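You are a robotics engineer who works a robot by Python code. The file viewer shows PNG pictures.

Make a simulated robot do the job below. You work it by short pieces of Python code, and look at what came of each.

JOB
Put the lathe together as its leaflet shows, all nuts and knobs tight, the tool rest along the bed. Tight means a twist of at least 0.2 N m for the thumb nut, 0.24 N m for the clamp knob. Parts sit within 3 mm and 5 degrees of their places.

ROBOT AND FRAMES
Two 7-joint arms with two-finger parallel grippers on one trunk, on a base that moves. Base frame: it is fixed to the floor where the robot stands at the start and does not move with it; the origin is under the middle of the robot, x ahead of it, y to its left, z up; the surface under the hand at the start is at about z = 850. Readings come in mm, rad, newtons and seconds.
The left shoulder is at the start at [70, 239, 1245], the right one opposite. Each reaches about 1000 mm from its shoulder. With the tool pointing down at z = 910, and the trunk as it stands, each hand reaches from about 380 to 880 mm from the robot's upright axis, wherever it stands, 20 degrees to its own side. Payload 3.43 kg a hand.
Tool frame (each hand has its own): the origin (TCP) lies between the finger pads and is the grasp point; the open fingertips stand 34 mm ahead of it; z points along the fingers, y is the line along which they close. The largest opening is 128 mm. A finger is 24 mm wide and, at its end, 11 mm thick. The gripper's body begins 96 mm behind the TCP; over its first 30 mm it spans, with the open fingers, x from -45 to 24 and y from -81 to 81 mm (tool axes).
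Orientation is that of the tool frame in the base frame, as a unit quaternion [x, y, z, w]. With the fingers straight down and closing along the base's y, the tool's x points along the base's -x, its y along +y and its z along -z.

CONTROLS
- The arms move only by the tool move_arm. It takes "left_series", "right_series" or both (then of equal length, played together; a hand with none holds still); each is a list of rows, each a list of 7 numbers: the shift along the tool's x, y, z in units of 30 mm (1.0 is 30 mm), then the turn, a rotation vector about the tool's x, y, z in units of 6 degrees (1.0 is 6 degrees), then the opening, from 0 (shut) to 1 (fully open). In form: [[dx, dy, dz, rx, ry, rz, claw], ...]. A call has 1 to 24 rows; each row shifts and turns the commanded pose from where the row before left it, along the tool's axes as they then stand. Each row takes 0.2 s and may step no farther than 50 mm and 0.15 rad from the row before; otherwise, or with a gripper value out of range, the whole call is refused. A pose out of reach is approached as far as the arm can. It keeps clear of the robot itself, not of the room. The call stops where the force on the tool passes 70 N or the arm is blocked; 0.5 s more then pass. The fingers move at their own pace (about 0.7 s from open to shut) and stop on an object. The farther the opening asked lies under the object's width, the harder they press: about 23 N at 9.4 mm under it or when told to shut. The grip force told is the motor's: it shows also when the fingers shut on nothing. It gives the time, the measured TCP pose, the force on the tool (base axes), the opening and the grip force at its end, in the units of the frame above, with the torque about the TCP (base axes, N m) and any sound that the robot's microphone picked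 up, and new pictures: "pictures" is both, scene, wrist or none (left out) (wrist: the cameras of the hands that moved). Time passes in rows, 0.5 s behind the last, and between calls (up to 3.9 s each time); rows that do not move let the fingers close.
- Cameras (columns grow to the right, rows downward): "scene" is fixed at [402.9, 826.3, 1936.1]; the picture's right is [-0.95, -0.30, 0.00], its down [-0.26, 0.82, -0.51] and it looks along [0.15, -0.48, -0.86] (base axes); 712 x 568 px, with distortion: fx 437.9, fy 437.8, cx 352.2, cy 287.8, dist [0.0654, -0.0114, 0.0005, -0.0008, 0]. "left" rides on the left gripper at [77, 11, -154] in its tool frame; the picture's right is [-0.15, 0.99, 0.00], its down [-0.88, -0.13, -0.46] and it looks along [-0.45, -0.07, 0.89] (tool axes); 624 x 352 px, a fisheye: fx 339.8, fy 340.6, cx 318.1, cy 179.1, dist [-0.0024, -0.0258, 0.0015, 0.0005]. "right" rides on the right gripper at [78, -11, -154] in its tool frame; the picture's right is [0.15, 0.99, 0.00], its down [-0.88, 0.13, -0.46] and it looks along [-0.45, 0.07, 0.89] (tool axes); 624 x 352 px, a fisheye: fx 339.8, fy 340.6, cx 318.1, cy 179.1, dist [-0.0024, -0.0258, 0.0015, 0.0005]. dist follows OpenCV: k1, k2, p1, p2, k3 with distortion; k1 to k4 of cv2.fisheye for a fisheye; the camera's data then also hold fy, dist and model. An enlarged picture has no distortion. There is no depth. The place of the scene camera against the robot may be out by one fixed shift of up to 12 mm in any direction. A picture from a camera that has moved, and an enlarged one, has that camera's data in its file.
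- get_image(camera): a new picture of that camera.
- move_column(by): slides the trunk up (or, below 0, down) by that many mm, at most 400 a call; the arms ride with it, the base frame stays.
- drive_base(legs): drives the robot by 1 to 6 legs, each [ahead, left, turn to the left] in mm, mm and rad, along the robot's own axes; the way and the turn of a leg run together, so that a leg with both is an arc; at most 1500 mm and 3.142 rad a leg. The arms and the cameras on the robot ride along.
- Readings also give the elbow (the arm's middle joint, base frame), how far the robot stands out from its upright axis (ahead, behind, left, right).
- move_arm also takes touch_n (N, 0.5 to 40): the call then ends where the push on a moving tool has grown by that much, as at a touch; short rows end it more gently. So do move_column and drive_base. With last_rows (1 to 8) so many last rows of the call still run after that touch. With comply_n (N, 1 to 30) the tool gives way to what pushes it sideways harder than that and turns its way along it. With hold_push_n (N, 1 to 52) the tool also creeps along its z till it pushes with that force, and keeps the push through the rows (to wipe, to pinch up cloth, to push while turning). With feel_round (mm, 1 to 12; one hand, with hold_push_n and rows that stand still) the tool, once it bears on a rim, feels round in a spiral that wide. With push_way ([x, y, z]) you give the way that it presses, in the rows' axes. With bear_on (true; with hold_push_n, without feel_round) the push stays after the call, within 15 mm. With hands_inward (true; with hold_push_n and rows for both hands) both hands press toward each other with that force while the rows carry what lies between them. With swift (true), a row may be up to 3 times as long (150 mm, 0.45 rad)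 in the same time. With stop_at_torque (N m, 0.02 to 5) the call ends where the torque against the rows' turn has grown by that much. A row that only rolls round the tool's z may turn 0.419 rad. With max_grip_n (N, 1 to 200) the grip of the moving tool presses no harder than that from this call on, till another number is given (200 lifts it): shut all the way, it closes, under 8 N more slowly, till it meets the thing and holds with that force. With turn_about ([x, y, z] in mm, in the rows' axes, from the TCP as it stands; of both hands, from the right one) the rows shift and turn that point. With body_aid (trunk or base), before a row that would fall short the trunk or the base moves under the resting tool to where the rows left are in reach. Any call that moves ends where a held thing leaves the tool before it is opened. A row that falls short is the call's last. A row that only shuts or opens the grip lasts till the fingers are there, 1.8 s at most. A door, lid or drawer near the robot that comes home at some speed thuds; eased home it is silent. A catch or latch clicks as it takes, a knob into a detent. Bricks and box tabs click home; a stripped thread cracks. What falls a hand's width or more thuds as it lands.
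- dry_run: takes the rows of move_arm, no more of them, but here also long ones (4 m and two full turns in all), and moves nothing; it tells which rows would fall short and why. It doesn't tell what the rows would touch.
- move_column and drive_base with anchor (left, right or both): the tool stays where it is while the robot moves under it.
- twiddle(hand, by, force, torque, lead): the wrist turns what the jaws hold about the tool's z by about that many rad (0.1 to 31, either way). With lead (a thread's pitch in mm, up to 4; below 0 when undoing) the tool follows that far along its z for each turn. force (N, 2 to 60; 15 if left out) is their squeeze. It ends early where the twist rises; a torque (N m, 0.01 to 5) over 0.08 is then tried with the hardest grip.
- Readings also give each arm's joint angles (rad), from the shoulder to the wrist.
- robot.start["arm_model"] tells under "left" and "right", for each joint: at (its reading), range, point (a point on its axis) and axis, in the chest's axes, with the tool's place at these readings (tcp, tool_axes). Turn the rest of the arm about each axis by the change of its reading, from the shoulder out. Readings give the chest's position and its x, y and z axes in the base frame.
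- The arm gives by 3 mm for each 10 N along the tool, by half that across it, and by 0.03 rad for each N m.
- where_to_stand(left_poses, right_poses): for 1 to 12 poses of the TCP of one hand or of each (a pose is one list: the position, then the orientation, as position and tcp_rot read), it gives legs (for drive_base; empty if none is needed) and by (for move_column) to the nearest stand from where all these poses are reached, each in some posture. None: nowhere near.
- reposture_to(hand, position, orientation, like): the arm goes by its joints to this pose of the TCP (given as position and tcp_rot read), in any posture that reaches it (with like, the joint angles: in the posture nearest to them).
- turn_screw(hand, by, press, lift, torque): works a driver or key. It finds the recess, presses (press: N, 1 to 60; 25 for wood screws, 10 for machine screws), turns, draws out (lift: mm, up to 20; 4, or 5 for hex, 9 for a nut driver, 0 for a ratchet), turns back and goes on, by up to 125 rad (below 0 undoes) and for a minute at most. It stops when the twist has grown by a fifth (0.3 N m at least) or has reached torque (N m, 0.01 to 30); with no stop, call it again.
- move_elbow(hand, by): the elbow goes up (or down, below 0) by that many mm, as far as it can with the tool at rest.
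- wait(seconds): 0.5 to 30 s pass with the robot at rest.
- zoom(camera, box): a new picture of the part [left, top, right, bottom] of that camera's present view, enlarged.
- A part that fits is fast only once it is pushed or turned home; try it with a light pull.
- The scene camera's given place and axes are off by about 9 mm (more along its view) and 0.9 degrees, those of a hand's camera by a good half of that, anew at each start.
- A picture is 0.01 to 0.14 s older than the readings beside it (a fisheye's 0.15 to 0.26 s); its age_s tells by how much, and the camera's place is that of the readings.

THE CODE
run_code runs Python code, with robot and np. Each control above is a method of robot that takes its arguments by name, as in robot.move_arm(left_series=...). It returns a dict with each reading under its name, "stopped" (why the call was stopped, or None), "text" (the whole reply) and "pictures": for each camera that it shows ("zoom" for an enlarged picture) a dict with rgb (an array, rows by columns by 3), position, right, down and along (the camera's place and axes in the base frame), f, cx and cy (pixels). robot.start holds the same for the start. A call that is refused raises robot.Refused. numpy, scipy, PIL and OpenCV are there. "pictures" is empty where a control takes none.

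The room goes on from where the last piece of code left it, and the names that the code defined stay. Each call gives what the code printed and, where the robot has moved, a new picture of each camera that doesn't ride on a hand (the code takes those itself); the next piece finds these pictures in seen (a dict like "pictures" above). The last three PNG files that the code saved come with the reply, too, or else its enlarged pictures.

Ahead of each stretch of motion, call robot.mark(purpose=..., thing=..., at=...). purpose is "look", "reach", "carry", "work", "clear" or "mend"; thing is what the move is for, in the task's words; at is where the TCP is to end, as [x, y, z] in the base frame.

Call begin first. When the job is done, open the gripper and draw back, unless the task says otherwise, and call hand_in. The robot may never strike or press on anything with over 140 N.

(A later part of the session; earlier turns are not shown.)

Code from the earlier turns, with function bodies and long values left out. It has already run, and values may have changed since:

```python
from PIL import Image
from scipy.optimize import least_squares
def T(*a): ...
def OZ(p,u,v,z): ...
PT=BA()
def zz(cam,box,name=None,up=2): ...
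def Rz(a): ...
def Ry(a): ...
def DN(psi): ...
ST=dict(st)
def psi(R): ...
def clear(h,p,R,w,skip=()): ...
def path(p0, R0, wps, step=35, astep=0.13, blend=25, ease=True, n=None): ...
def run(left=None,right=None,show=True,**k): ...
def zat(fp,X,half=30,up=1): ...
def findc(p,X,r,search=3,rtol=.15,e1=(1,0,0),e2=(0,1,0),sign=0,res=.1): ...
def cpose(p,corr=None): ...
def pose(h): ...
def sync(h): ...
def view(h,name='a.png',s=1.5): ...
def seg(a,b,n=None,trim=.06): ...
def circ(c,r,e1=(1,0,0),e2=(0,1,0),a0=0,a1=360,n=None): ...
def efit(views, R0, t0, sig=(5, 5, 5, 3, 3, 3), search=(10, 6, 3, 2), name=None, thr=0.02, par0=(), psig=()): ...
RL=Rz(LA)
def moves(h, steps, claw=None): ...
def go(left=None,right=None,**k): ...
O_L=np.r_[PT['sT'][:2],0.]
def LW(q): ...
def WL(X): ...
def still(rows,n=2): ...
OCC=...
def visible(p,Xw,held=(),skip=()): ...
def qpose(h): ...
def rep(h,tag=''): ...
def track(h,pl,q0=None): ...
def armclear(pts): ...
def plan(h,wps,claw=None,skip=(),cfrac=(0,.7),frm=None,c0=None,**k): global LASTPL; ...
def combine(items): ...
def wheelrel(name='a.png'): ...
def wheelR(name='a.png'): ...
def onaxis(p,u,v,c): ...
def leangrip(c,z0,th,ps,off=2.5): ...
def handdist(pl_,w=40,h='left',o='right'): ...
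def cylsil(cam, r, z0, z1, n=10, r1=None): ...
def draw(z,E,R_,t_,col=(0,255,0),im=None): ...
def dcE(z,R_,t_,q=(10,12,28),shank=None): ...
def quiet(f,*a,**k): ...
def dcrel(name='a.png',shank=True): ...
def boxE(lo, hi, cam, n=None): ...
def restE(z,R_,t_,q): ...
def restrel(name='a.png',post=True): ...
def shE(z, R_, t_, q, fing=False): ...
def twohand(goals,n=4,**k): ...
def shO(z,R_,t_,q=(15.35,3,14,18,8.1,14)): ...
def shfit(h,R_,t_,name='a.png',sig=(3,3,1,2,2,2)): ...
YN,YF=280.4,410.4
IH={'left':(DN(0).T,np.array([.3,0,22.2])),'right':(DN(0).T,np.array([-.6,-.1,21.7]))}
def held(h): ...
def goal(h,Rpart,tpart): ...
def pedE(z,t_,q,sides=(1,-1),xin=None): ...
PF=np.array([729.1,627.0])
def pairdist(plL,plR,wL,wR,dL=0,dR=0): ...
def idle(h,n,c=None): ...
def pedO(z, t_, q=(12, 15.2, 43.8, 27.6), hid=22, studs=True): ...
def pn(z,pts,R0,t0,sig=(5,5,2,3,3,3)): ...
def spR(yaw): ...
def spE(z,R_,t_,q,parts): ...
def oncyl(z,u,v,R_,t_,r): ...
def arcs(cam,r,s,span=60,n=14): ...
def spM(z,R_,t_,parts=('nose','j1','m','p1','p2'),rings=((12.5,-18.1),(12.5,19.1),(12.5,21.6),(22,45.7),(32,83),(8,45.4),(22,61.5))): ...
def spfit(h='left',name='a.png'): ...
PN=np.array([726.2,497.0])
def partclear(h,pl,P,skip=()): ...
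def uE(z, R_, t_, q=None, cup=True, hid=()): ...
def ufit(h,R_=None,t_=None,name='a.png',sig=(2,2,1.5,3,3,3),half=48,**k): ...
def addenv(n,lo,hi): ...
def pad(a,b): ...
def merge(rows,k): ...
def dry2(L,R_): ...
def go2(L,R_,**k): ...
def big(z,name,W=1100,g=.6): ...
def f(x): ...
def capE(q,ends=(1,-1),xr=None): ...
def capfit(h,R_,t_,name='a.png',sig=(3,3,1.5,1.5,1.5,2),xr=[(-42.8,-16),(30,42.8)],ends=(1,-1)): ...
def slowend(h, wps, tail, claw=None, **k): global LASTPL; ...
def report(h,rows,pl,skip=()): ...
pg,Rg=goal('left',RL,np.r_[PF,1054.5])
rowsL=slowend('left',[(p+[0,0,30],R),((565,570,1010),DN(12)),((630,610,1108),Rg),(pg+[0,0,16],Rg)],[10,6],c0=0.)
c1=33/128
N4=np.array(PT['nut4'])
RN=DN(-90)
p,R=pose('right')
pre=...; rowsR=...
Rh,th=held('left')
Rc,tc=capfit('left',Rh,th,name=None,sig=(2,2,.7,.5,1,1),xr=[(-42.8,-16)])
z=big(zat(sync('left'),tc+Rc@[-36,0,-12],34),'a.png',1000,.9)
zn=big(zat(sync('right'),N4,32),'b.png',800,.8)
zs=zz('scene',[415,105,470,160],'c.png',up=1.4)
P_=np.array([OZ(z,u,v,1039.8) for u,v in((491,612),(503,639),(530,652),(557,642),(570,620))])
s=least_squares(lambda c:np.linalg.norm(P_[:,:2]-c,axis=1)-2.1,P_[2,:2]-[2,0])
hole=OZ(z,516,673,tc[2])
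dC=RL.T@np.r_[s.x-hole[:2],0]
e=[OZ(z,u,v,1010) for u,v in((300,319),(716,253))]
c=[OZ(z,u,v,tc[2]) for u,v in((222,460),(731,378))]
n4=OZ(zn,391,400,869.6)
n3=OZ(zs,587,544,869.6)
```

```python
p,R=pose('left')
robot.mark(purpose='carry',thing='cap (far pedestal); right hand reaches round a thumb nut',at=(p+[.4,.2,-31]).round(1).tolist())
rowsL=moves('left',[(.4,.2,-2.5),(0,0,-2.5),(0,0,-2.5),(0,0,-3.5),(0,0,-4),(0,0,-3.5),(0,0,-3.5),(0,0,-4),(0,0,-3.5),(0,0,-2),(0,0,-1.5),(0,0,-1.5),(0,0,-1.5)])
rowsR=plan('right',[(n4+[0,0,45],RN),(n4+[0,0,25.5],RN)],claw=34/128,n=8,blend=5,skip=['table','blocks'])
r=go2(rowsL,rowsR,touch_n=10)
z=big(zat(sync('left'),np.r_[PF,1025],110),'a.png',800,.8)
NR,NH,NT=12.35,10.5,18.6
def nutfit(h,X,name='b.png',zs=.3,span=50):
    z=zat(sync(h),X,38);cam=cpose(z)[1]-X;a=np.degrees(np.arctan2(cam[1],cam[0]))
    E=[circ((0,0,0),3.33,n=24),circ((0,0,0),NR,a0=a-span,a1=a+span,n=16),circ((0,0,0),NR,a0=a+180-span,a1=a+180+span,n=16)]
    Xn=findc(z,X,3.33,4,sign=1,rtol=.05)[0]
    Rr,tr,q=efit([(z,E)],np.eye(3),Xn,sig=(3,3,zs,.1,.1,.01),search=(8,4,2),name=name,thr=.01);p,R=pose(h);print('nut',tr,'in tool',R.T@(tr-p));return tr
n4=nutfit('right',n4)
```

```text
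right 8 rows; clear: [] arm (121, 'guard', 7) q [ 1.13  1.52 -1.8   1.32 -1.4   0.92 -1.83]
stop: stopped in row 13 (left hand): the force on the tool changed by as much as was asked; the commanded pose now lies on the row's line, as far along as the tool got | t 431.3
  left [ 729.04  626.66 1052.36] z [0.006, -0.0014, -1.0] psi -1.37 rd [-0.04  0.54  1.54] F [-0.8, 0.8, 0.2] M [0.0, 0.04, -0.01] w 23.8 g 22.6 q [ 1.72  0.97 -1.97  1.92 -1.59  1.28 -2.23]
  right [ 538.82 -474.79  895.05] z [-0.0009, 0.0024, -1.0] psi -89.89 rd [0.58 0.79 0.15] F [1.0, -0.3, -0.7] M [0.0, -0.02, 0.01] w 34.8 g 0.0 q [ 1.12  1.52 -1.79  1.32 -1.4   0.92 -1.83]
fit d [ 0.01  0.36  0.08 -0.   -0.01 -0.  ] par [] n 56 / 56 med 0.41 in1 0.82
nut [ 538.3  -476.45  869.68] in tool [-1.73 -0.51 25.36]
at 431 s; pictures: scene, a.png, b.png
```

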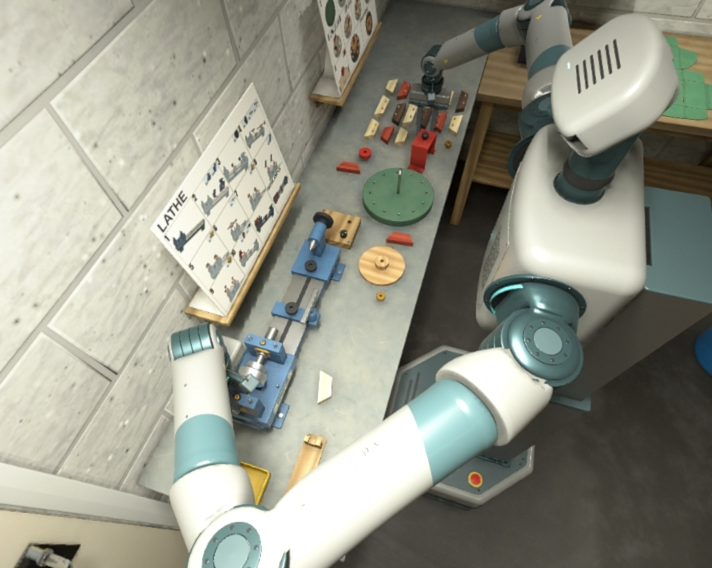

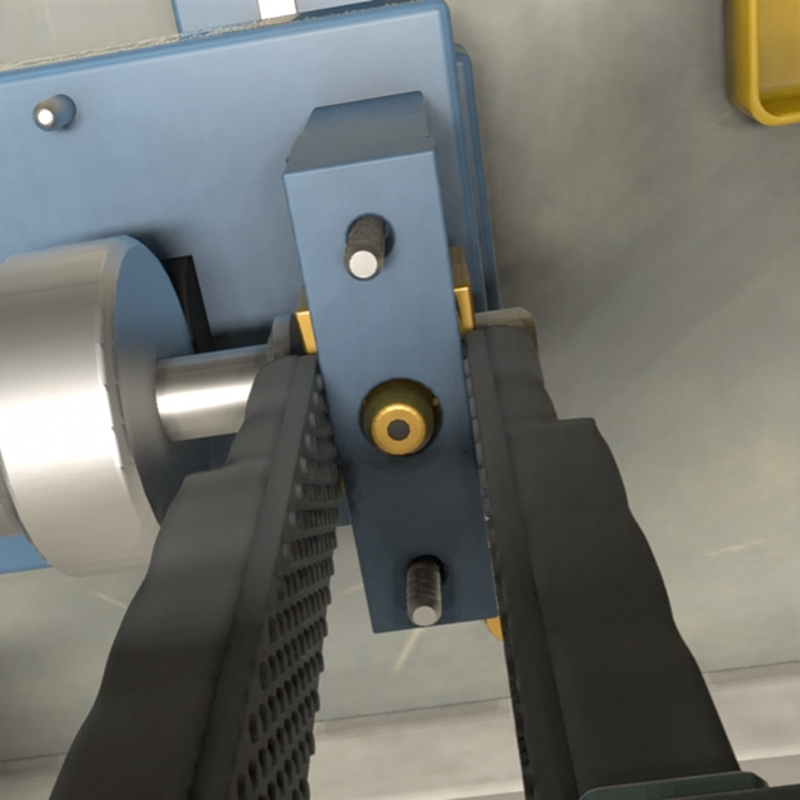

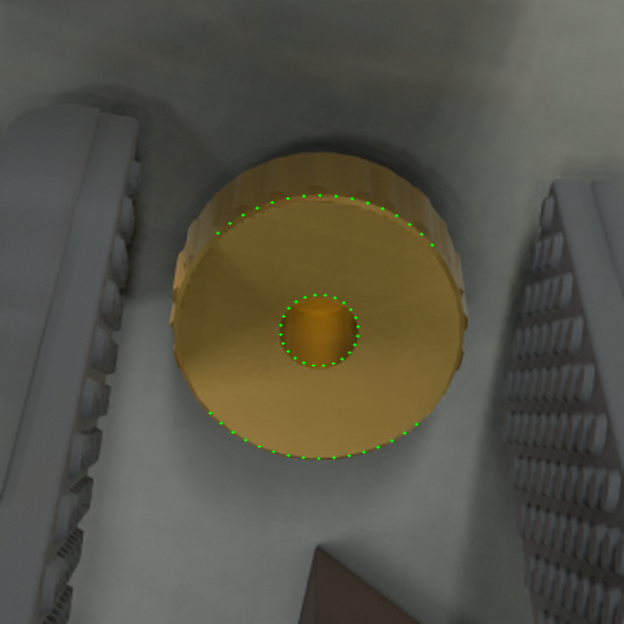

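```python
addenv('capF',(-43,YF-12,1013),(43,YF+12,1023))
p,R=pose('right');c1=33/128
robot.mark(purpose='reach',thing='thumb nut (right hand); left hand lets go of the cap',at=(n4+[0,0,25.4]).round(1).tolist())
r=run(idle('left',1,c1),moves('right',[np.r_[(n4-p)[:2],0]],claw=31/128)+idle('right',2,0.))
n4=nutfit('right',n4);p,R=pose('right');IH['right']=(R.T@DN(psi(R)),R.T@(n4-p))
SNF=np.r_[PN,0]+RL@[-31,0,1039.8];SNB=np.r_[PN,0]+RL@[31,0,1039.8];SFF=np.r_[PF,0]+RL@[-31,0,1039.8];SFB=np.r_[PF,0]+RL@[31,0,1039.8]
pg,Rg=goal('right',DN(60),SNF+[0,0,NT+6]);print(pg)
rowsR=slowend('right',[(p+[0,0,60],R),((560,-465,1050),R),((600,-200,1085),DN(-50)),((660,250,1105),DN(30)),(pg+[0,-20,22],Rg),(pg+[0,0,10],Rg)],[6,4],step=45,blend=22);plR=LASTPL
Pn=np.array([[0,0,0,12.5],[0,0,10.5,8]]);report('right',rowsR,plR,['table','blocks']);partclear('right',plR,Pn,['table','blocks'])
p,R=pose('left');N1=np.array(PT['nut1']);R1n=Rz(-1.3)@Ry(-7)@DN(0);g1=N1-R1n@[0,0,25.5]
for dz in(0,28):print(sorted((round(d),n) for n,(d,pt) in clear('left',g1+[0,0,dz],R1n,40,['table','nut1']).items())[:3])
rowsL=plan('left',[(p+[0,0,45],R),((820,650,1090),R1n),((866,645,990),R1n),(g1+[-2,0,28],R1n)],claw=40/128,cfrac=(.35,.9),blend=20,skip=['ubF','cupF','pedF','spindle','shF','capF','nut1']);plL=LASTPL
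print(pairdist(plL,plR,40,25))
```

```text
stop: None | t 432.1
  left [ 728.04  626.34 1052.43] z [0.0035, 0.001, -1.0] psi -1.44 rd [ 2.46 -0.04  1.17] F [0.5, -0.2, -0.3] M [-0.01, 0.02, 0.02] w 33.0 g 0.1 q [ 1.72  0.97 -1.97  1.92 -1.59  1.28 -2.23]
  right [ 538.68 -474.67  895.73] z [-0.0019, 0.0025, -1.0] psi -89.88 rd [ 0.52 -1.13 -0.83] F [-0.2, 1.1, 0.5] M [0.04, 0.05, -0.02] w 24.1 g 23.0 q [ 1.12  1.52 -1.79  1.31 -1.4   0.92 -1.84]
   left_mean force: [0.01, -0.13, 0.07] / right_mean force: [0.07, 0.3, 1.21]
fit d [-0.02  0.42  0.17 -0.01 -0.    0.  ] par [] n 56 / 56 med 0.48 in1 0.80
nut [ 538.48 -476.14  869.85] in tool [-1.53 -0.16 25.88]
[ 694.3   496.57 1090.28]
right 30 [('s1', (18, 29, [0, -12, 34])), ('cupN', (26, 29, [-12, -24, 34])), ('capN', (33, 29, [0, 12, 34])), ('s2', (37, 29, [-12, -24, 34]))] arm (119, 'leaf', 23) q [ 1.49 -0.18 -1.55  1.37 -1.66  1.59 -2.64]
 part: [('s1', (6, 29)), ('capN', (23, 29)), ('cupN', (27, 29)), ('pedN', (34, 29)), ('ubN', (35, 29)), ('spindle', (38, 29))]
[(0, 'capF'), (6, 's4'), (11, 'pedF')]
[(14, 's4'), (19, 'wall'), (26, 'cupF')]
left 11 rows; clear: [('s4', 14, 10, [94, -11, -142]), ('pulley', 16, 0, [-12, -28, 34]), ('s3', 20, 0, [12, 16, 34]), ('wall', 21, 10, [0, 0, -236])] arm (30, 'wall', 9) q [ 1.46  0.74 -1.96  1.35 -1.64  1.   -2.49]
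[944, 946, 952, 954, 924, 887, 853, 822, 789, 752, 709, 668, 628, 590, 550, 508, 467, 428, 391, 356, 323, 289, 249, 211, 175, 137, 110, 100, 99, 98]
at 432 s; pictures: scene, b.png
```

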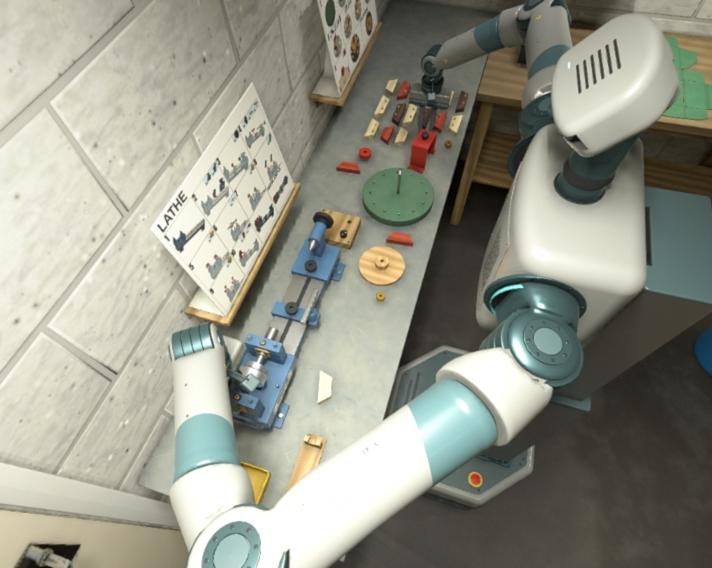

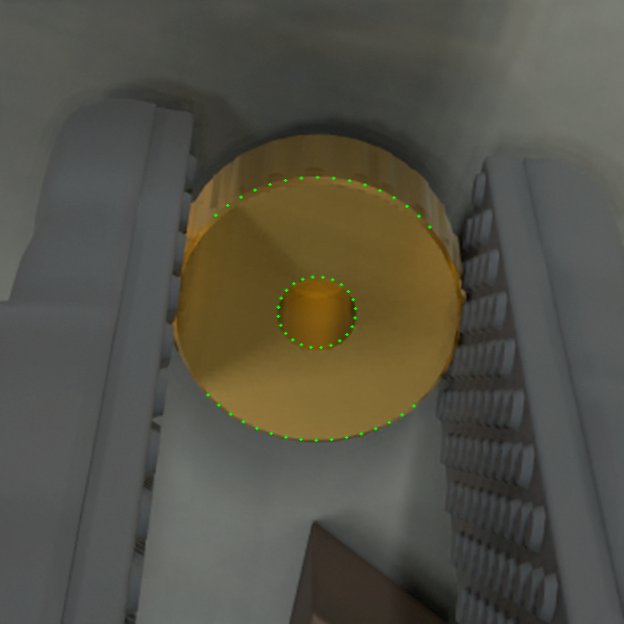

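```python
for th in(4,6,8):
  for ps in(-35,-28,-20,-14,20,30):
    R_=Rz(ps)@Ry(-th)@DN(0);g=N1-R_@[0,0,25.5];best={}
    for dz in(0,28):
        for n,(d,pt) in clear('left',g+[0,0,dz],R_,40,['table','nut1']).items():best[n]=min(best.get(n,999),d)
    p,R=pose('left');tr=track('left',path(p,R,[(g,R_)],n=5))
    print(th,ps,[(n,round(d)) for n,d in sorted(best.items(),key=lambda x:x[1])[:3]],armclear(tr[-1][1]),tr[-1][0][6].round(2))
```

```text
4 -35 [('wall', 1), ('pedF', 36), ('capF', 36)] ('wall', 11) -3.21
4 -28 [('wall', 3), ('pedF', 42), ('capF', 42)] ('wall', 12) -3.08
4 -20 [('wall', 4), ('capF', 30), ('spindle', 33)] ('wall', 13) -2.92
4 -14 [('wall', 5), ('capF', 21), ('spindle', 26)] ('wall', 14) -2.81
4 20 [('s4', 0), ('wall', 4), ('capF', 7)] ('wall', 13) -2.17
4 30 [('wall', 2), ('s4', 5), ('capF', 7)] ('wall', 11) -2.0
6 -35 [('wall', 4), ('pedF', 31), ('capF', 31)] ('wall', 19) -3.2
6 -28 [('wall', 11), ('capF', 37), ('pedF', 37)] ('wall', 20) -3.06
6 -20 [('wall', 13), ('spindle', 29), ('capF', 30)] ('wall', 22) -2.9
6 -14 [('wall', 13), ('capF', 20), ('spindle', 20)] ('wall', 22) -2.78
6 20 [('s4', -1), ('capF', 3), ('pulley', 10)] ('wall', 21) -2.12
6 30 [('capF', 4), ('wall', 6), ('s4', 7)] ('wall', 19) -1.94
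8 -35 [('wall', 8), ('capF', 26), ('pedF', 27)] ('wall', 26) -3.2
8 -28 [('wall', 15), ('capF', 31), ('pedF', 32)] ('wall', 28) -3.05
8 -20 [('wall', 18), ('spindle', 27), ('capF', 29)] ('wall', 30) -2.87
8 -14 [('spindle', 15), ('wall', 19), ('capF', 19)] ('wall', 31) -2.75
8 20 [('capF', -2), ('s4', 0), ('cupF', 7)] ('wall', 30) -2.07
8 30 [('capF', 0), ('pulley', 3), ('s4', 5)] ('wall', 27) -1.89
at 432 s; pictures: none, as the robot has not moved
```

```python
R1n=Rz(-19)@Ry(-8)@DN(0);g1=N1-R1n@[0,0,25.5]
def split_run(L,R_,**k):
    # a long way: the short first part is the lift-off, the rest runs in one go
    L,R_=pad(L,R_);assert dry2(L,R_),'not in reach';n=len(L)-24
    if n>0:
        r=run(L[:n],R_[:n],show=False,**k)
        if r['stopped']:print(r['stopped']);return r
    return run(L[max(n,0):],R_[max(n,0):],**k)
p,R=pose('left')
rowsL=plan('left',[(p+[0,0,48],R),((810,660,1090),R1n),((862,650,995),R1n),(g1+[-2,0,28],R1n)],claw=40/128,cfrac=(.35,.9),blend=20,skip=['ubF','cupF','pedF','spindle','shF','capF','nut1'],step=30);plL=LASTPL
p,R=pose('right');pg,Rg=goal('right',DN(60),SNF+[0,0,NT+6])
rowsR=slowend('right',[(p+[0,0,70],R),((555,-460,1045),R),((600,-200,1085),DN(-45)),((660,250,1105),DN(32)),(pg+[0,-20,22],Rg),(pg+[0,0,8],Rg)],[5,3],step=48,blend=22);plR=LASTPL
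report('right',rowsR,plR,['table','blocks']);partclear('right',plR,Pn,['table','blocks']);n0=len(rowsR)-24;print(n0,plR[n0-1][0])
robot.mark(purpose='carry',thing='thumb nut (near front stud); left hand goes to the next thumb nut',at=pg.round(1).tolist())
r=split_run(idle('left',max(n0,0))+rowsL,rowsR)
z=big(zat(sync('right'),SNF,70),'a.png',1000,.8);view('left','b.png');zs=zz('scene',[250,320,300,365],'c.png',up=1.4)
```

```text
left 12 rows; clear: [('pulley', 16, 0, [-12, -28, 34]), ('s4', 19, 3, [12, -28, 34]), ('s3', 20, 0, [12, 16, 34]), ('wall', 20, 11, [-45, 23, -101])] arm (32, 'wall', 11) q [ 1.45  0.76 -1.95  1.36 -1.61  0.97 -2.83]
right 29 [('s1', (18, 28, [0, -12, 34])), ('cupN', (26, 28, [-12, -24, 34])), ('capN', (33, 28, [0, 12, 34])), ('s2', (37, 28, [-12, -24, 34]))] arm (119, 'leaf', 22) q [ 1.48 -0.18 -1.55  1.37 -1.66  1.59 -2.64]
 part: [('s1', (6, 28)), ('capN', (23, 28)), ('cupN', (27, 28)), ('pedN', (34, 28)), ('ubN', (35, 28)), ('spindle', (38, 28))]
5 [ 564.81 -403.35 1053.72]
stop: None | t 439.9
  left [871.91 646.32 922.24] z [0.1328, -0.0469, -0.99] psi -19.12 rd [-1.81 -1.02  1.46] F [0.4, -0.1, -0.3] M [0.0, 0.0, -0.01] w 40.8 g 0.0 q [ 1.45  0.76 -1.93  1.37 -1.62  0.98 -2.83]
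  right [ 693.28  495.56 1088.24] z [0.0001, -0.007, -1.0] psi 59.84 rd [ 0.02 -0.96  0.26] F [-0.5, 0.4, -0.1] M [-0.02, 0.02, -0.02] w 24.1 g 23.1 q [ 1.48 -0.17 -1.55  1.4  -1.66  1.6  -2.62]
at 440 s; pictures: scene, a.png, b.png, c.png
```

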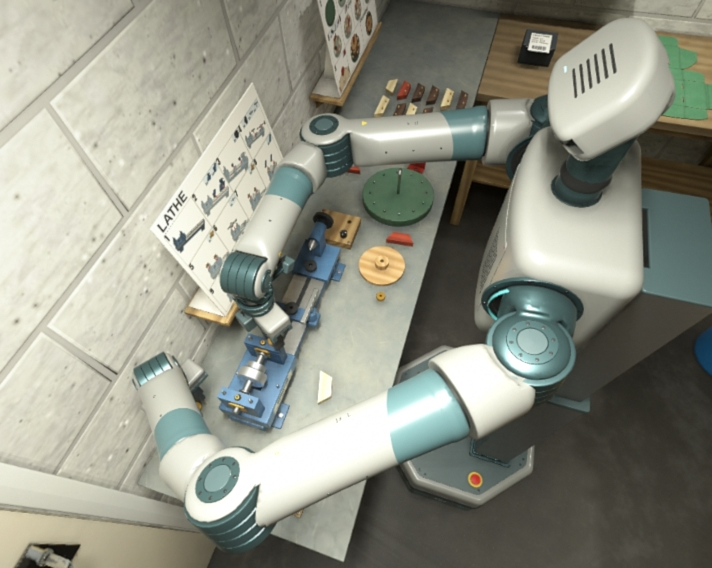

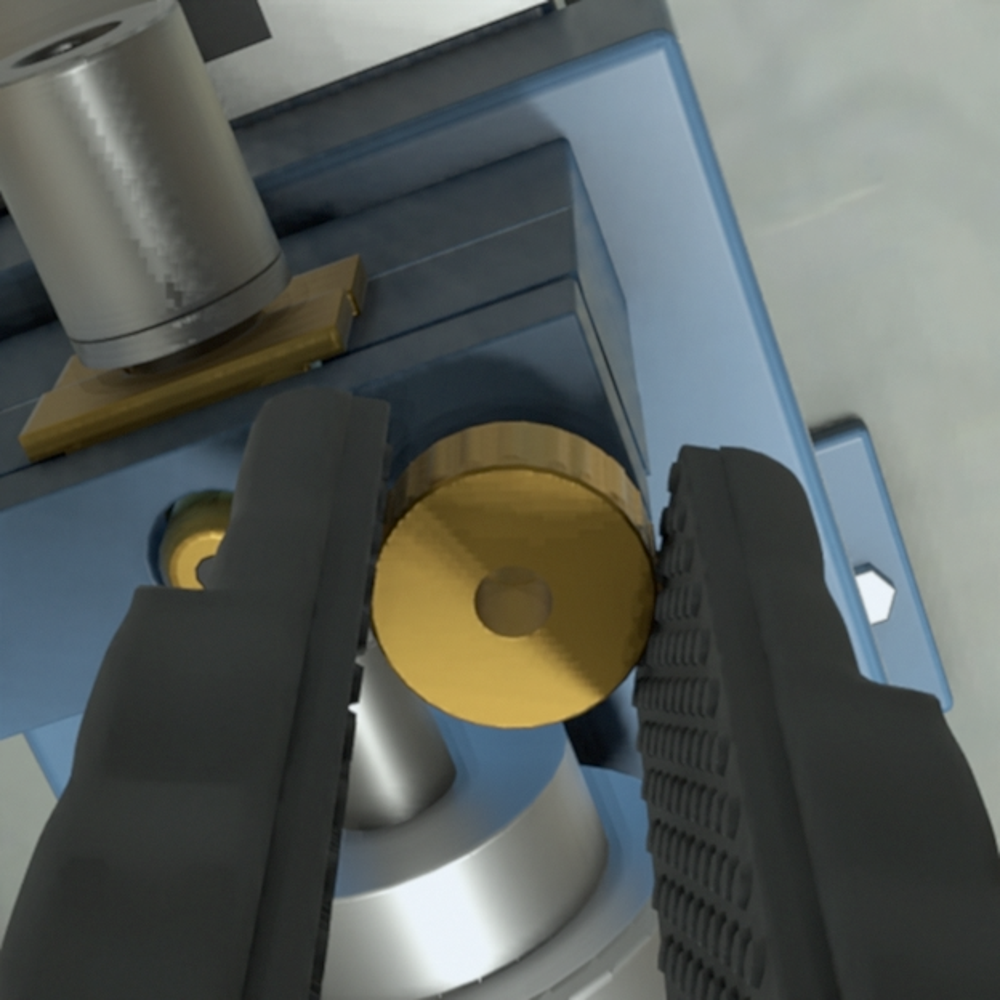

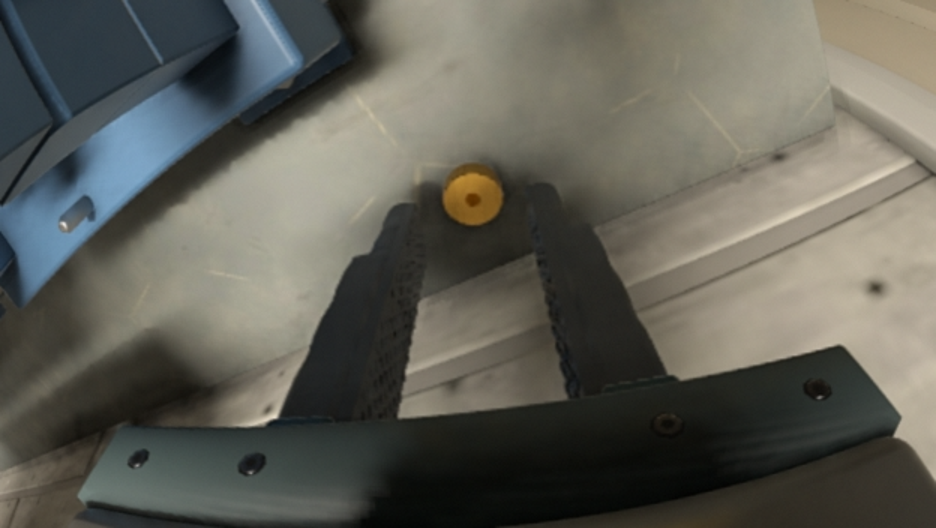

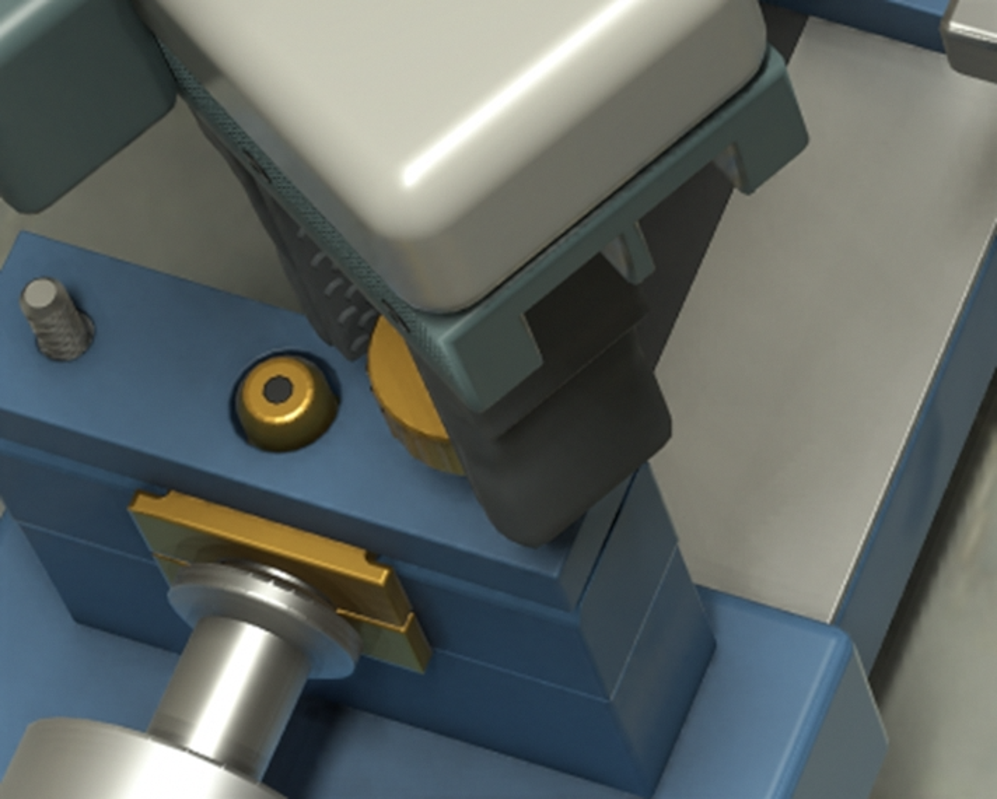

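```python
z=big(zat(sync('right'),np.r_[PN,1005]+[0,0,0],105),'a.png',1248,.7)
```

```text
at 440 s; pictures: a.png
```

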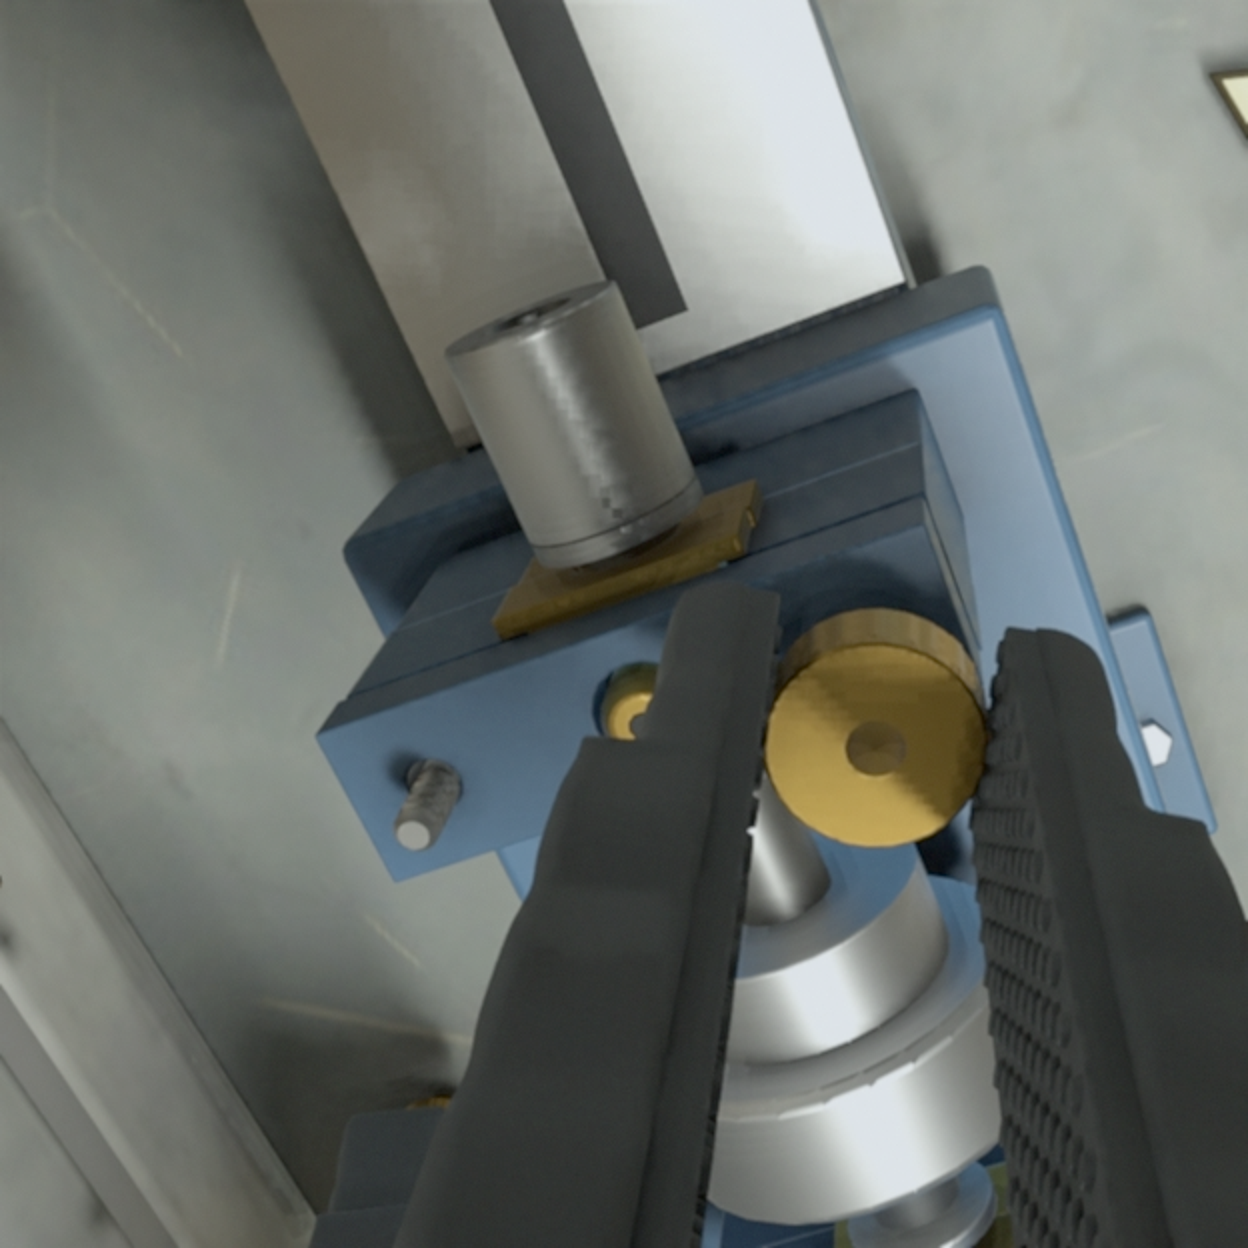

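```python
for k in('pedN','pedF'):OCC[k][0][0]=-43;OCC[k][1][0]=43;OCC[k+'a'][0][0]=-43;OCC[k+'b'][1][0]=43
for n,y in(('N',YN),('F',YF)):
    OCC['cap'+n]=([-43,y-12,1013],[43,y+12,1023]);OCC['sh'+n]=([-19,y-16,984],[19,y+16,1013.5]);OCC['cup'+n]=([-7,y-7,1020],[7,y+7,1030])
OCC['spin']=([-13,229,986],[13,437,1011.8]);OCC['pul']=([-30,325,968],[30,366,1030])
PQ=dict(hw=43.,seam=984.9,base=948.,cap=1023.)
def pedfit(h,y,hidden,name='a.png',half=100,held_=(([-15,-14,20],[15,14,48]),),free=False,nuts=()):
    fp=sync(h);c0=LW((0,y,1039.8));cam=WL(cpose(fp)[1])-[0,y,0]
    z=zat(fp,LW((0,y,1010)),half)
    def E0(q):
        dx,dy,hw,seam,cap=q;E=[]
        for sy in(1,-1):
            if cam[1]*sy>14:E+=[seg((-hw,sy*12,seam),(hw,sy*12,seam),36),seg((-hw,sy*12,948),(hw,sy*12,948),24)]
            E+=[seg((-43+dx,sy*11.9+dy,cap),(43+dx,sy*11.9+dy,cap),30)]
        for sx in(1,-1):
            if cam[0]*sx>45:E+=[seg((sx*hw,-12,seam),(sx*hw,12,seam),10),seg((sx*hw,-12,948),(sx*hw,12,948),8)]
            E+=[seg((sx*42.8+dx,-12+dy,cap),(sx*42.8+dx,12+dy,cap),12)]
            for sy in(1,-1):
                if cam[0]*sx>43 or cam[1]*sy>12:E+=[seg((sx*hw,sy*12,950),(sx*hw,sy*12,1006),12)]
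            if sx!=hidden and sx not in nuts:E+=[circ((sx*31,0,1039.8),2.1,n=24)]+[(a+[sx*31,0,0],b) for a,b in cylsil(cam-[sx*31,0,0],2.95,1026,1038,10)]
            if sx in nuts:E+=[circ((sx*31,0,1023+NT),3.33,n=20),circ((sx*31,0,1023+NT),NR,n=30)]
        return np.vstack([a for a,b in E]),np.vstack([b for a,b in E])
    q0=(0,0,PQ['hw'],PQ['seam'],PQ['cap']);X,_=E0(q0);Xw=(X+[0,y,0])@RL.T+O_L;m=visible(fp,Xw,held_)
    def E(q):X,Tn=E0(q);return [(X[m]-[0,0,1039.8],Tn[m])]
    Rp,tp,q=efit([(z,E)],RL,c0,sig=(3,3,2,.3,.3,.3),par0=q0,psig=(.5,.5)+((.4,1,1) if free else (.1,.2,.3)),search=(16,9,4,2),name=name,thr=.008)
    if name:im=Image.open(name);im.resize((1000,int(1000*im.height/im.width)),Image.BICUBIC).save(name)
    return tp+Rp@[hidden*31,0,0],Rp,q
S,Rp,q=pedfit('right',YN,-1,free=True)
nh=nutfit('right',held('right')[1],name='b.png',zs=1.0);p,R=pose('right');nb=nh+R[:,2]*NT
print('stud',S,'nut bottom',nb,'d',Rp.T@(S-nb),R.T@(S-nb))
```

```text
fit d [-0.14 -0.18 -0.12  0.27  0.06 -0.13] par [   0.79   -0.29   42.96  985.63 1024.3 ] n 148 / 153 med 0.14 in1 0.98
fit d [ 0.35  0.88 -2.09 -0.02  0.02 -0.  ] par [] n 56 / 56 med 0.49 in1 0.95
nut [ 694.54  497.7  1060.26] in tool [-2.65  0.09 27.96]
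stud [ 695.39  497.48 1039.71] nut bottom [ 694.55  497.57 1041.66] d [ 0.85 -0.08 -1.95] [-0.36 -0.77  1.95]
at 440 s; pictures: a.png, b.png
```

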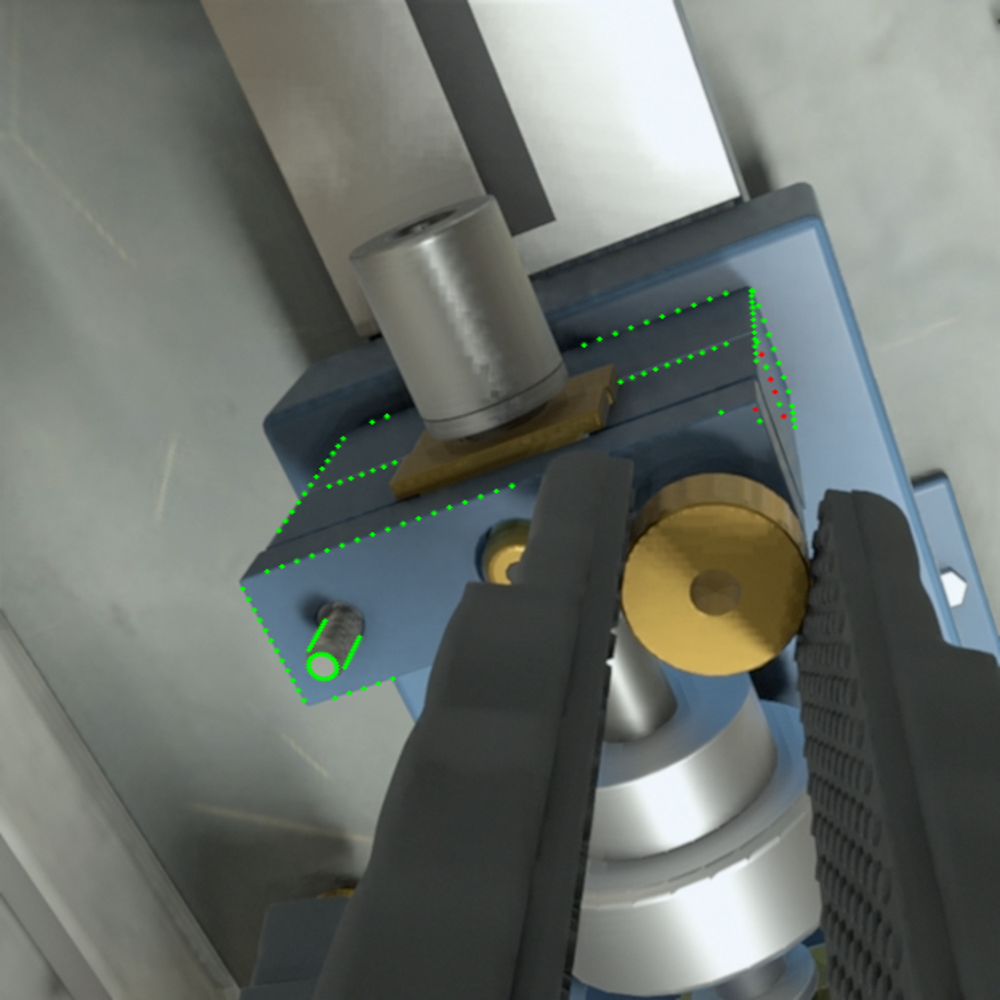

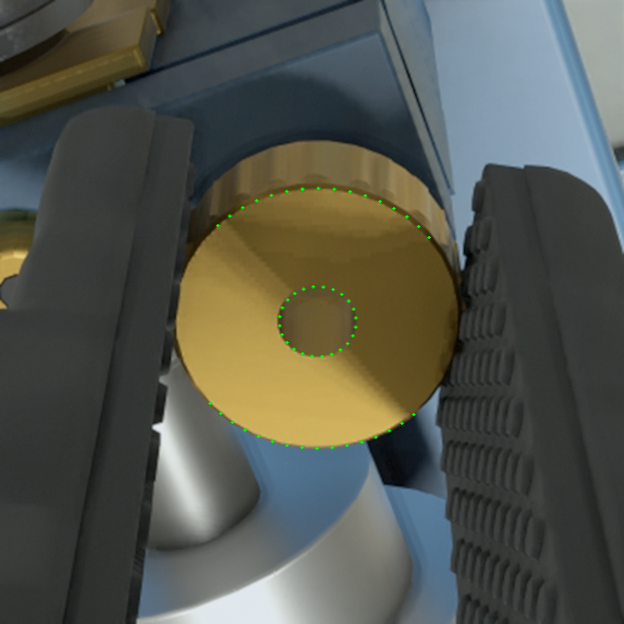

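```python
PQ.update(seam=985.4,cap=1023.8)
IH['right']=(IH['right'][0],np.array([-2.0,0,26.5]))
p,R=pose('right');d=R@np.array([-.9,-.75,0]);q0=qpose('right')[0]
robot.mark(purpose='carry',thing='thumb nut (near front stud)',at=(p+d+[0,0,-9]).round(1).tolist())
r=go(None,moves('right',[d+[0,0,-.5]]+[(0,0,-1.5)]*4+[(0,0,-2)]*7),touch_n=5)
print(qpose('right')[0]-q0)
S,Rp,q=pedfit('right',YN,-1,name=None);p,R=pose('right');nh=held('right')[1];print('nut top rel stud top',Rp.T@(nh-S))
nutfit('right',nh,name='b.png',zs=.3);zs=zz('scene',[250,320,300,365],'c.png',up=1.2)
```

```text
stop: stopped in row 10 (right hand): the force on the tool changed by as much as was asked; the commanded pose now lies on the row's line, as far along as the tool got | t 442.5
  right [ 694.87  496.41 1075.53] z [0.0006, -0.0073, -1.0] psi 59.83 rd [ 1.13 -1.01 -0.23] F [1.0, 0.1, 0.8] M [0.07, -0.05, -0.02] w 23.6 g 23.1 q [ 1.47 -0.17 -1.57  1.4  -1.68  1.58 -2.62]
[  2.7   0.8 -13.2]
fit d [ 0.46 -0.01 -0.22  0.26  0.04 -0.07] par [   0.98   -0.21   43.01  985.45 1023.95] n 145 / 147 med 0.22 in1 0.99
nut top rel stud top [-0.12  0.37  9.42]
fit d [ 0.    0.05 -0.15 -0.02  0.    0.  ] par [] n 56 / 56 med 0.42 in1 0.75
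nut [ 695.99  497.99 1048.87] in tool [-2.1  -0.06 26.65]
at 443 s; pictures: scene, b.png, c.png
```

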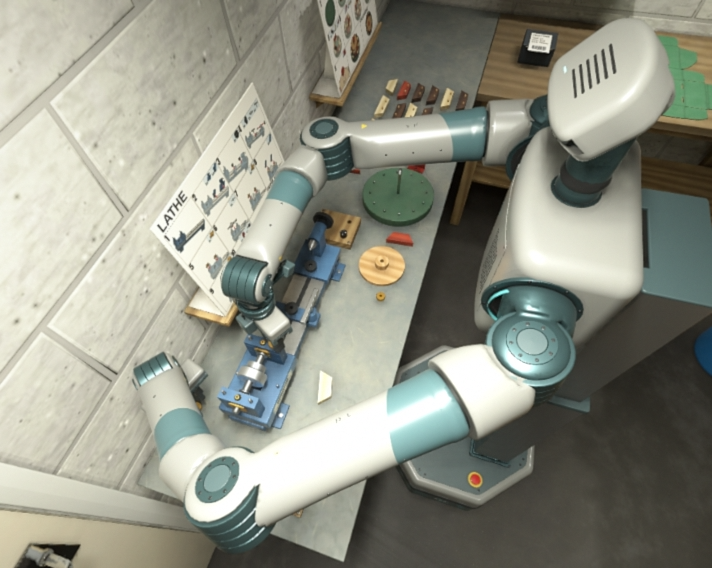

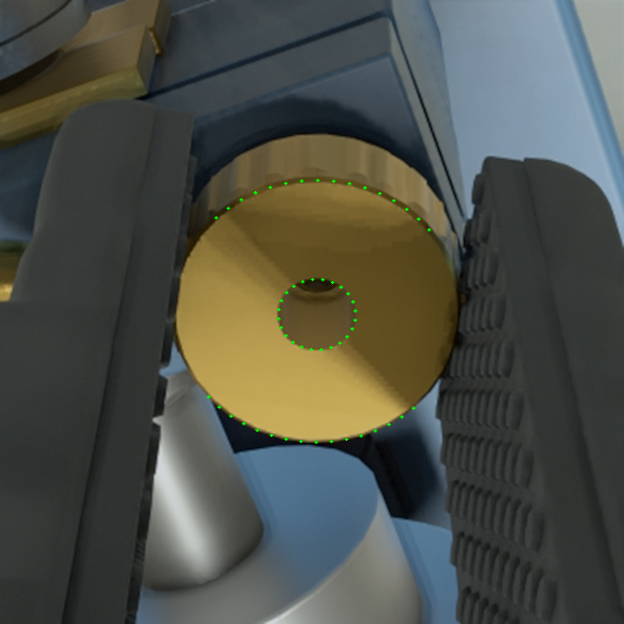

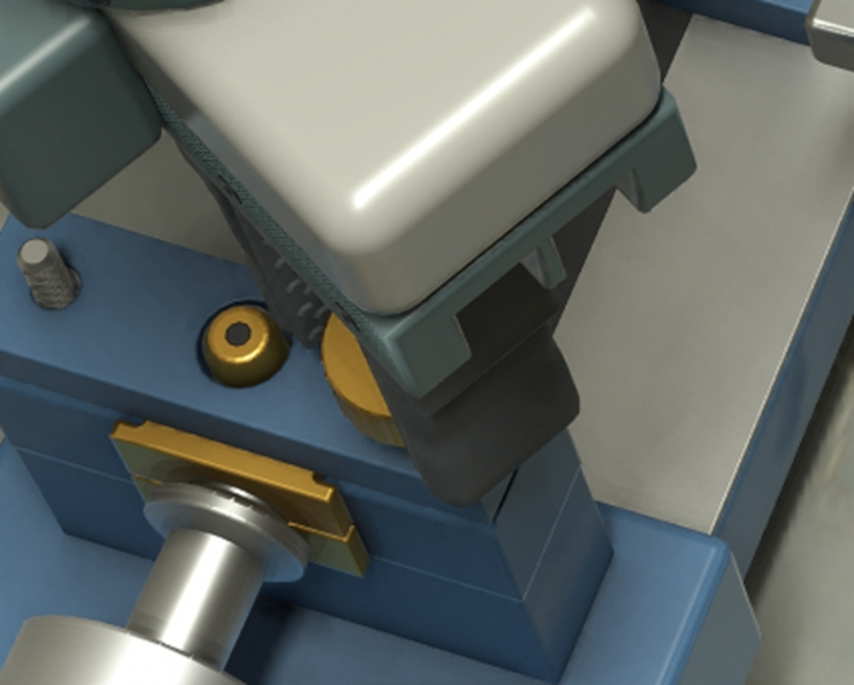

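```python
n1=nutfit('left',N1,name=None);g1=n1-R1n@[0,0,25.8]
robot.mark(purpose='reach',thing='thumb nut (by the wall)',at=g1.round(1).tolist())
rowsL=plan('left',[(g1,R1n)],claw=33/128,n=4,skip=['table','nut1'])
r=go(still(rowsL,1),None)
n1=nutfit('left',n1,name='a.png')
p,R=pose('right')
pl=[(p,Rz(-a)@R) for a in range(0,211,15)];print(pairdist([],pl,33,24));print([round(min(d for d,_ in clear('right',p,R_,33,['s1']).values())) for p,R_ in pl])
```

```text
fit d [ 0.02 -0.06 -0.16  0.01  0.02 -0.  ] par [] n 50 / 56 med 0.38 in1 0.96
nut [876.41 645.05 869.77] in tool [ 2.9   0.26 52.15]
left 4 rows; clear: [('wall', 16, 3, [-45, 23, -101]), ('spindle', 27, 3, [105, -11, -142]), ('capF', 30, 3, [71, -11, -142]), ('pedF', 32, 3, [71, -11, -142])] arm (29, 'wall', 1) q [ 1.41  0.73 -1.93  1.3  -1.62  0.95 -2.85]
stop: None | t 444.0
  left [870.85 644.89 896.33] z [0.136, -0.047, -0.9896] psi -19.13 rd [ 0.95 -0.49 -0.53] F [-0.4, -1.1, -0.9] M [0.0, 0.0, 0.04] w 33.1 g 0.1 q [ 1.41  0.74 -1.93  1.32 -1.63  0.94 -2.84]
fit d [ 0.01 -0.02 -0.1   0.01  0.02  0.  ] par [] n 44 / 56 med 0.46 in1 0.93
nut [874.81 643.73 869.67] in tool [-0.24  0.19 26.98]
[108, 111, 106, 104, 92, 85, 85, 88, 85, 88, 97, 86, 77, 77, 73]
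[12, 13, 14, 17, 19, 16, 14, 12, 11, 11, 11, 11, 11, 13, 14]
at 444 s; pictures: scene, a.png
```

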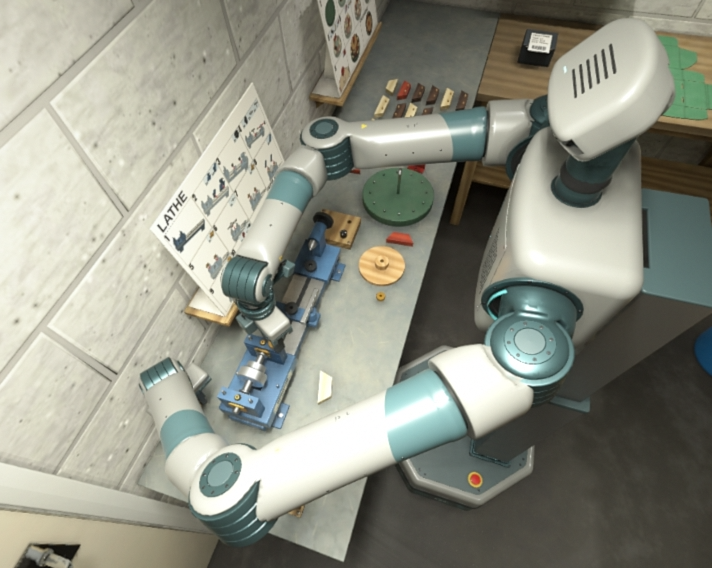

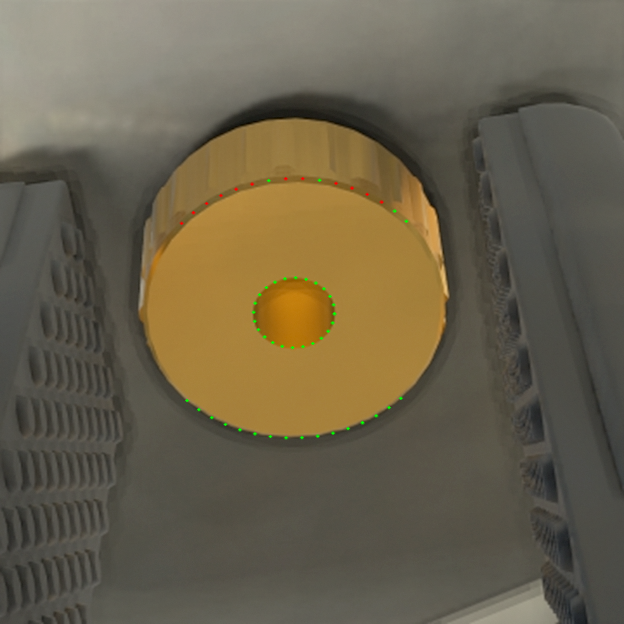

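```python
robot.mark(purpose='work',thing='thumb nut (near front stud)',at=qpose('right')[0].round(1).tolist())
rep('right','before')
r=run(None,[[0,0,0,0,0,3.75,0.]]*8,hold_push_n=5,turn_about=[-2.05,0,26.6]);rep('right','after')
nh=nutfit('right',held('right')[1],name='b.png',zs=.5)
```

```text
before t 444.0 [ 696.   495.4 1075.3] psi 59.9 F [1.1, 2.0, -0.3] M [0.09, -0.03, 0.0] w 23.6
stop: None | t 446.8
  right [ 694.86  498.89 1074.57] z [0.0031, -0.0084, -1.0] psi -119.81 rd [ 1.24 -0.79  0.43] F [0.1, -0.2, 2.3] M [0.04, 0.1, 0.0] w 23.6 g 23.0 q [ 1.39 -0.19 -1.47  1.38 -1.78  1.68  0.49]
after t 446.8 [ 696.1  498.1 1075. ] psi -119.7 F [0.1, -0.2, 2.3] M [0.04, 0.1, 0.0] w 23.6
fit d [-0.11 -0.36 -0.66  0.03 -0.01 -0.  ] par [] n 56 / 56 med 0.52 in1 1.00
nut [ 693.65  496.37 1047.43] in tool [-2.63  0.01 27.16]
at 447 s; pictures: scene, b.png
```

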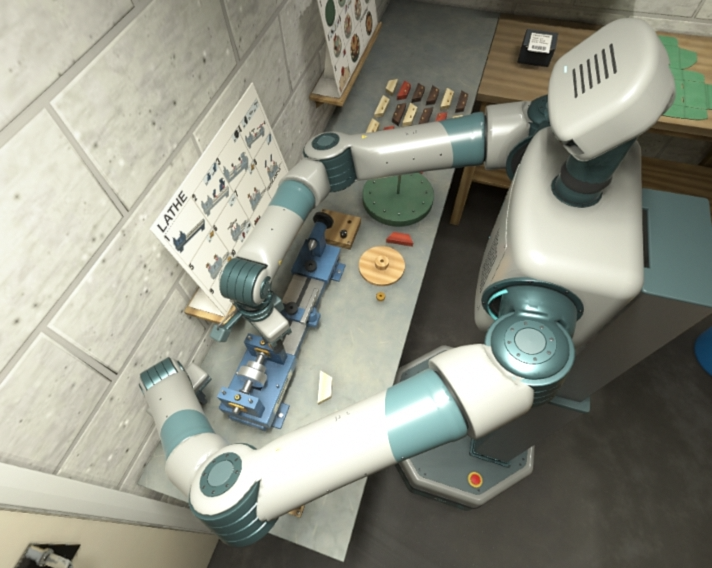

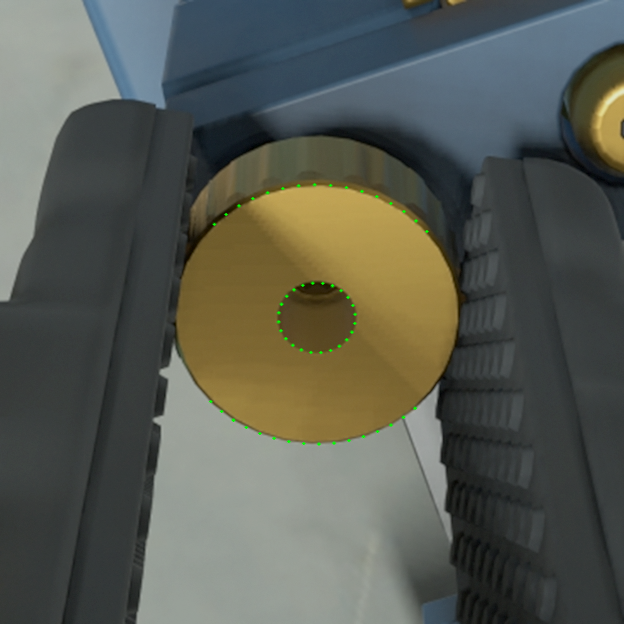

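```python
def back2(h,psi0,c,shift=(0,0,0)):
    # open, then roll back; the small shift (tool axes as they stand at first) rides on the first, short row
    d=(psi0-psi(qpose(h)[1]))%360;n=max(1,int(np.ceil(d/23.5)))
    rows=[[0,0,0,0,0,0,c]]
    if np.any(shift):
        a=min(8.,d);rows+=[[*[float(x)/30 for x in shift],0,0,-a/6,c]];d-=a;n=max(1,int(np.ceil(d/23.5)))
    return run(**{h:rows+[[0,0,0,0,0,-d/6/n,c]]*n},show=False)
CO=33/128
back2('right',60,CO,(-2.2,0,.3));rep('right','back')
nh=nutfit('right',SNF+[0,0,8.5],name='b.png',zs=.5)
S,Rp,q=pedfit('right',YN,-1,name=None);print('nut top rel stud top',Rp.T@(nh-S))
```

```text
back t 450.1 [ 695.   497.3 1073.1] psi 59.7 F [0.9, -0.6, 0.1] M [-0.01, -0.02, 0.01] w 33.1
fit d [ 0.13  0.39 -0.61 -0.03  0.01 -0.  ] par [] n 55 / 56 med 0.42 in1 0.95
nut [ 695.24  498.22 1047.69] in tool [-1.81 -0.06 25.78]
fit d [-0.53  0.63  0.22  0.07  0.04  1.08] par [   1.04   -0.21   42.96  985.39 1023.97] n 136 / 140 med 0.29 in1 0.96
nut top rel stud top [0.22 0.58 7.64]
at 450 s; pictures: scene, b.png
```

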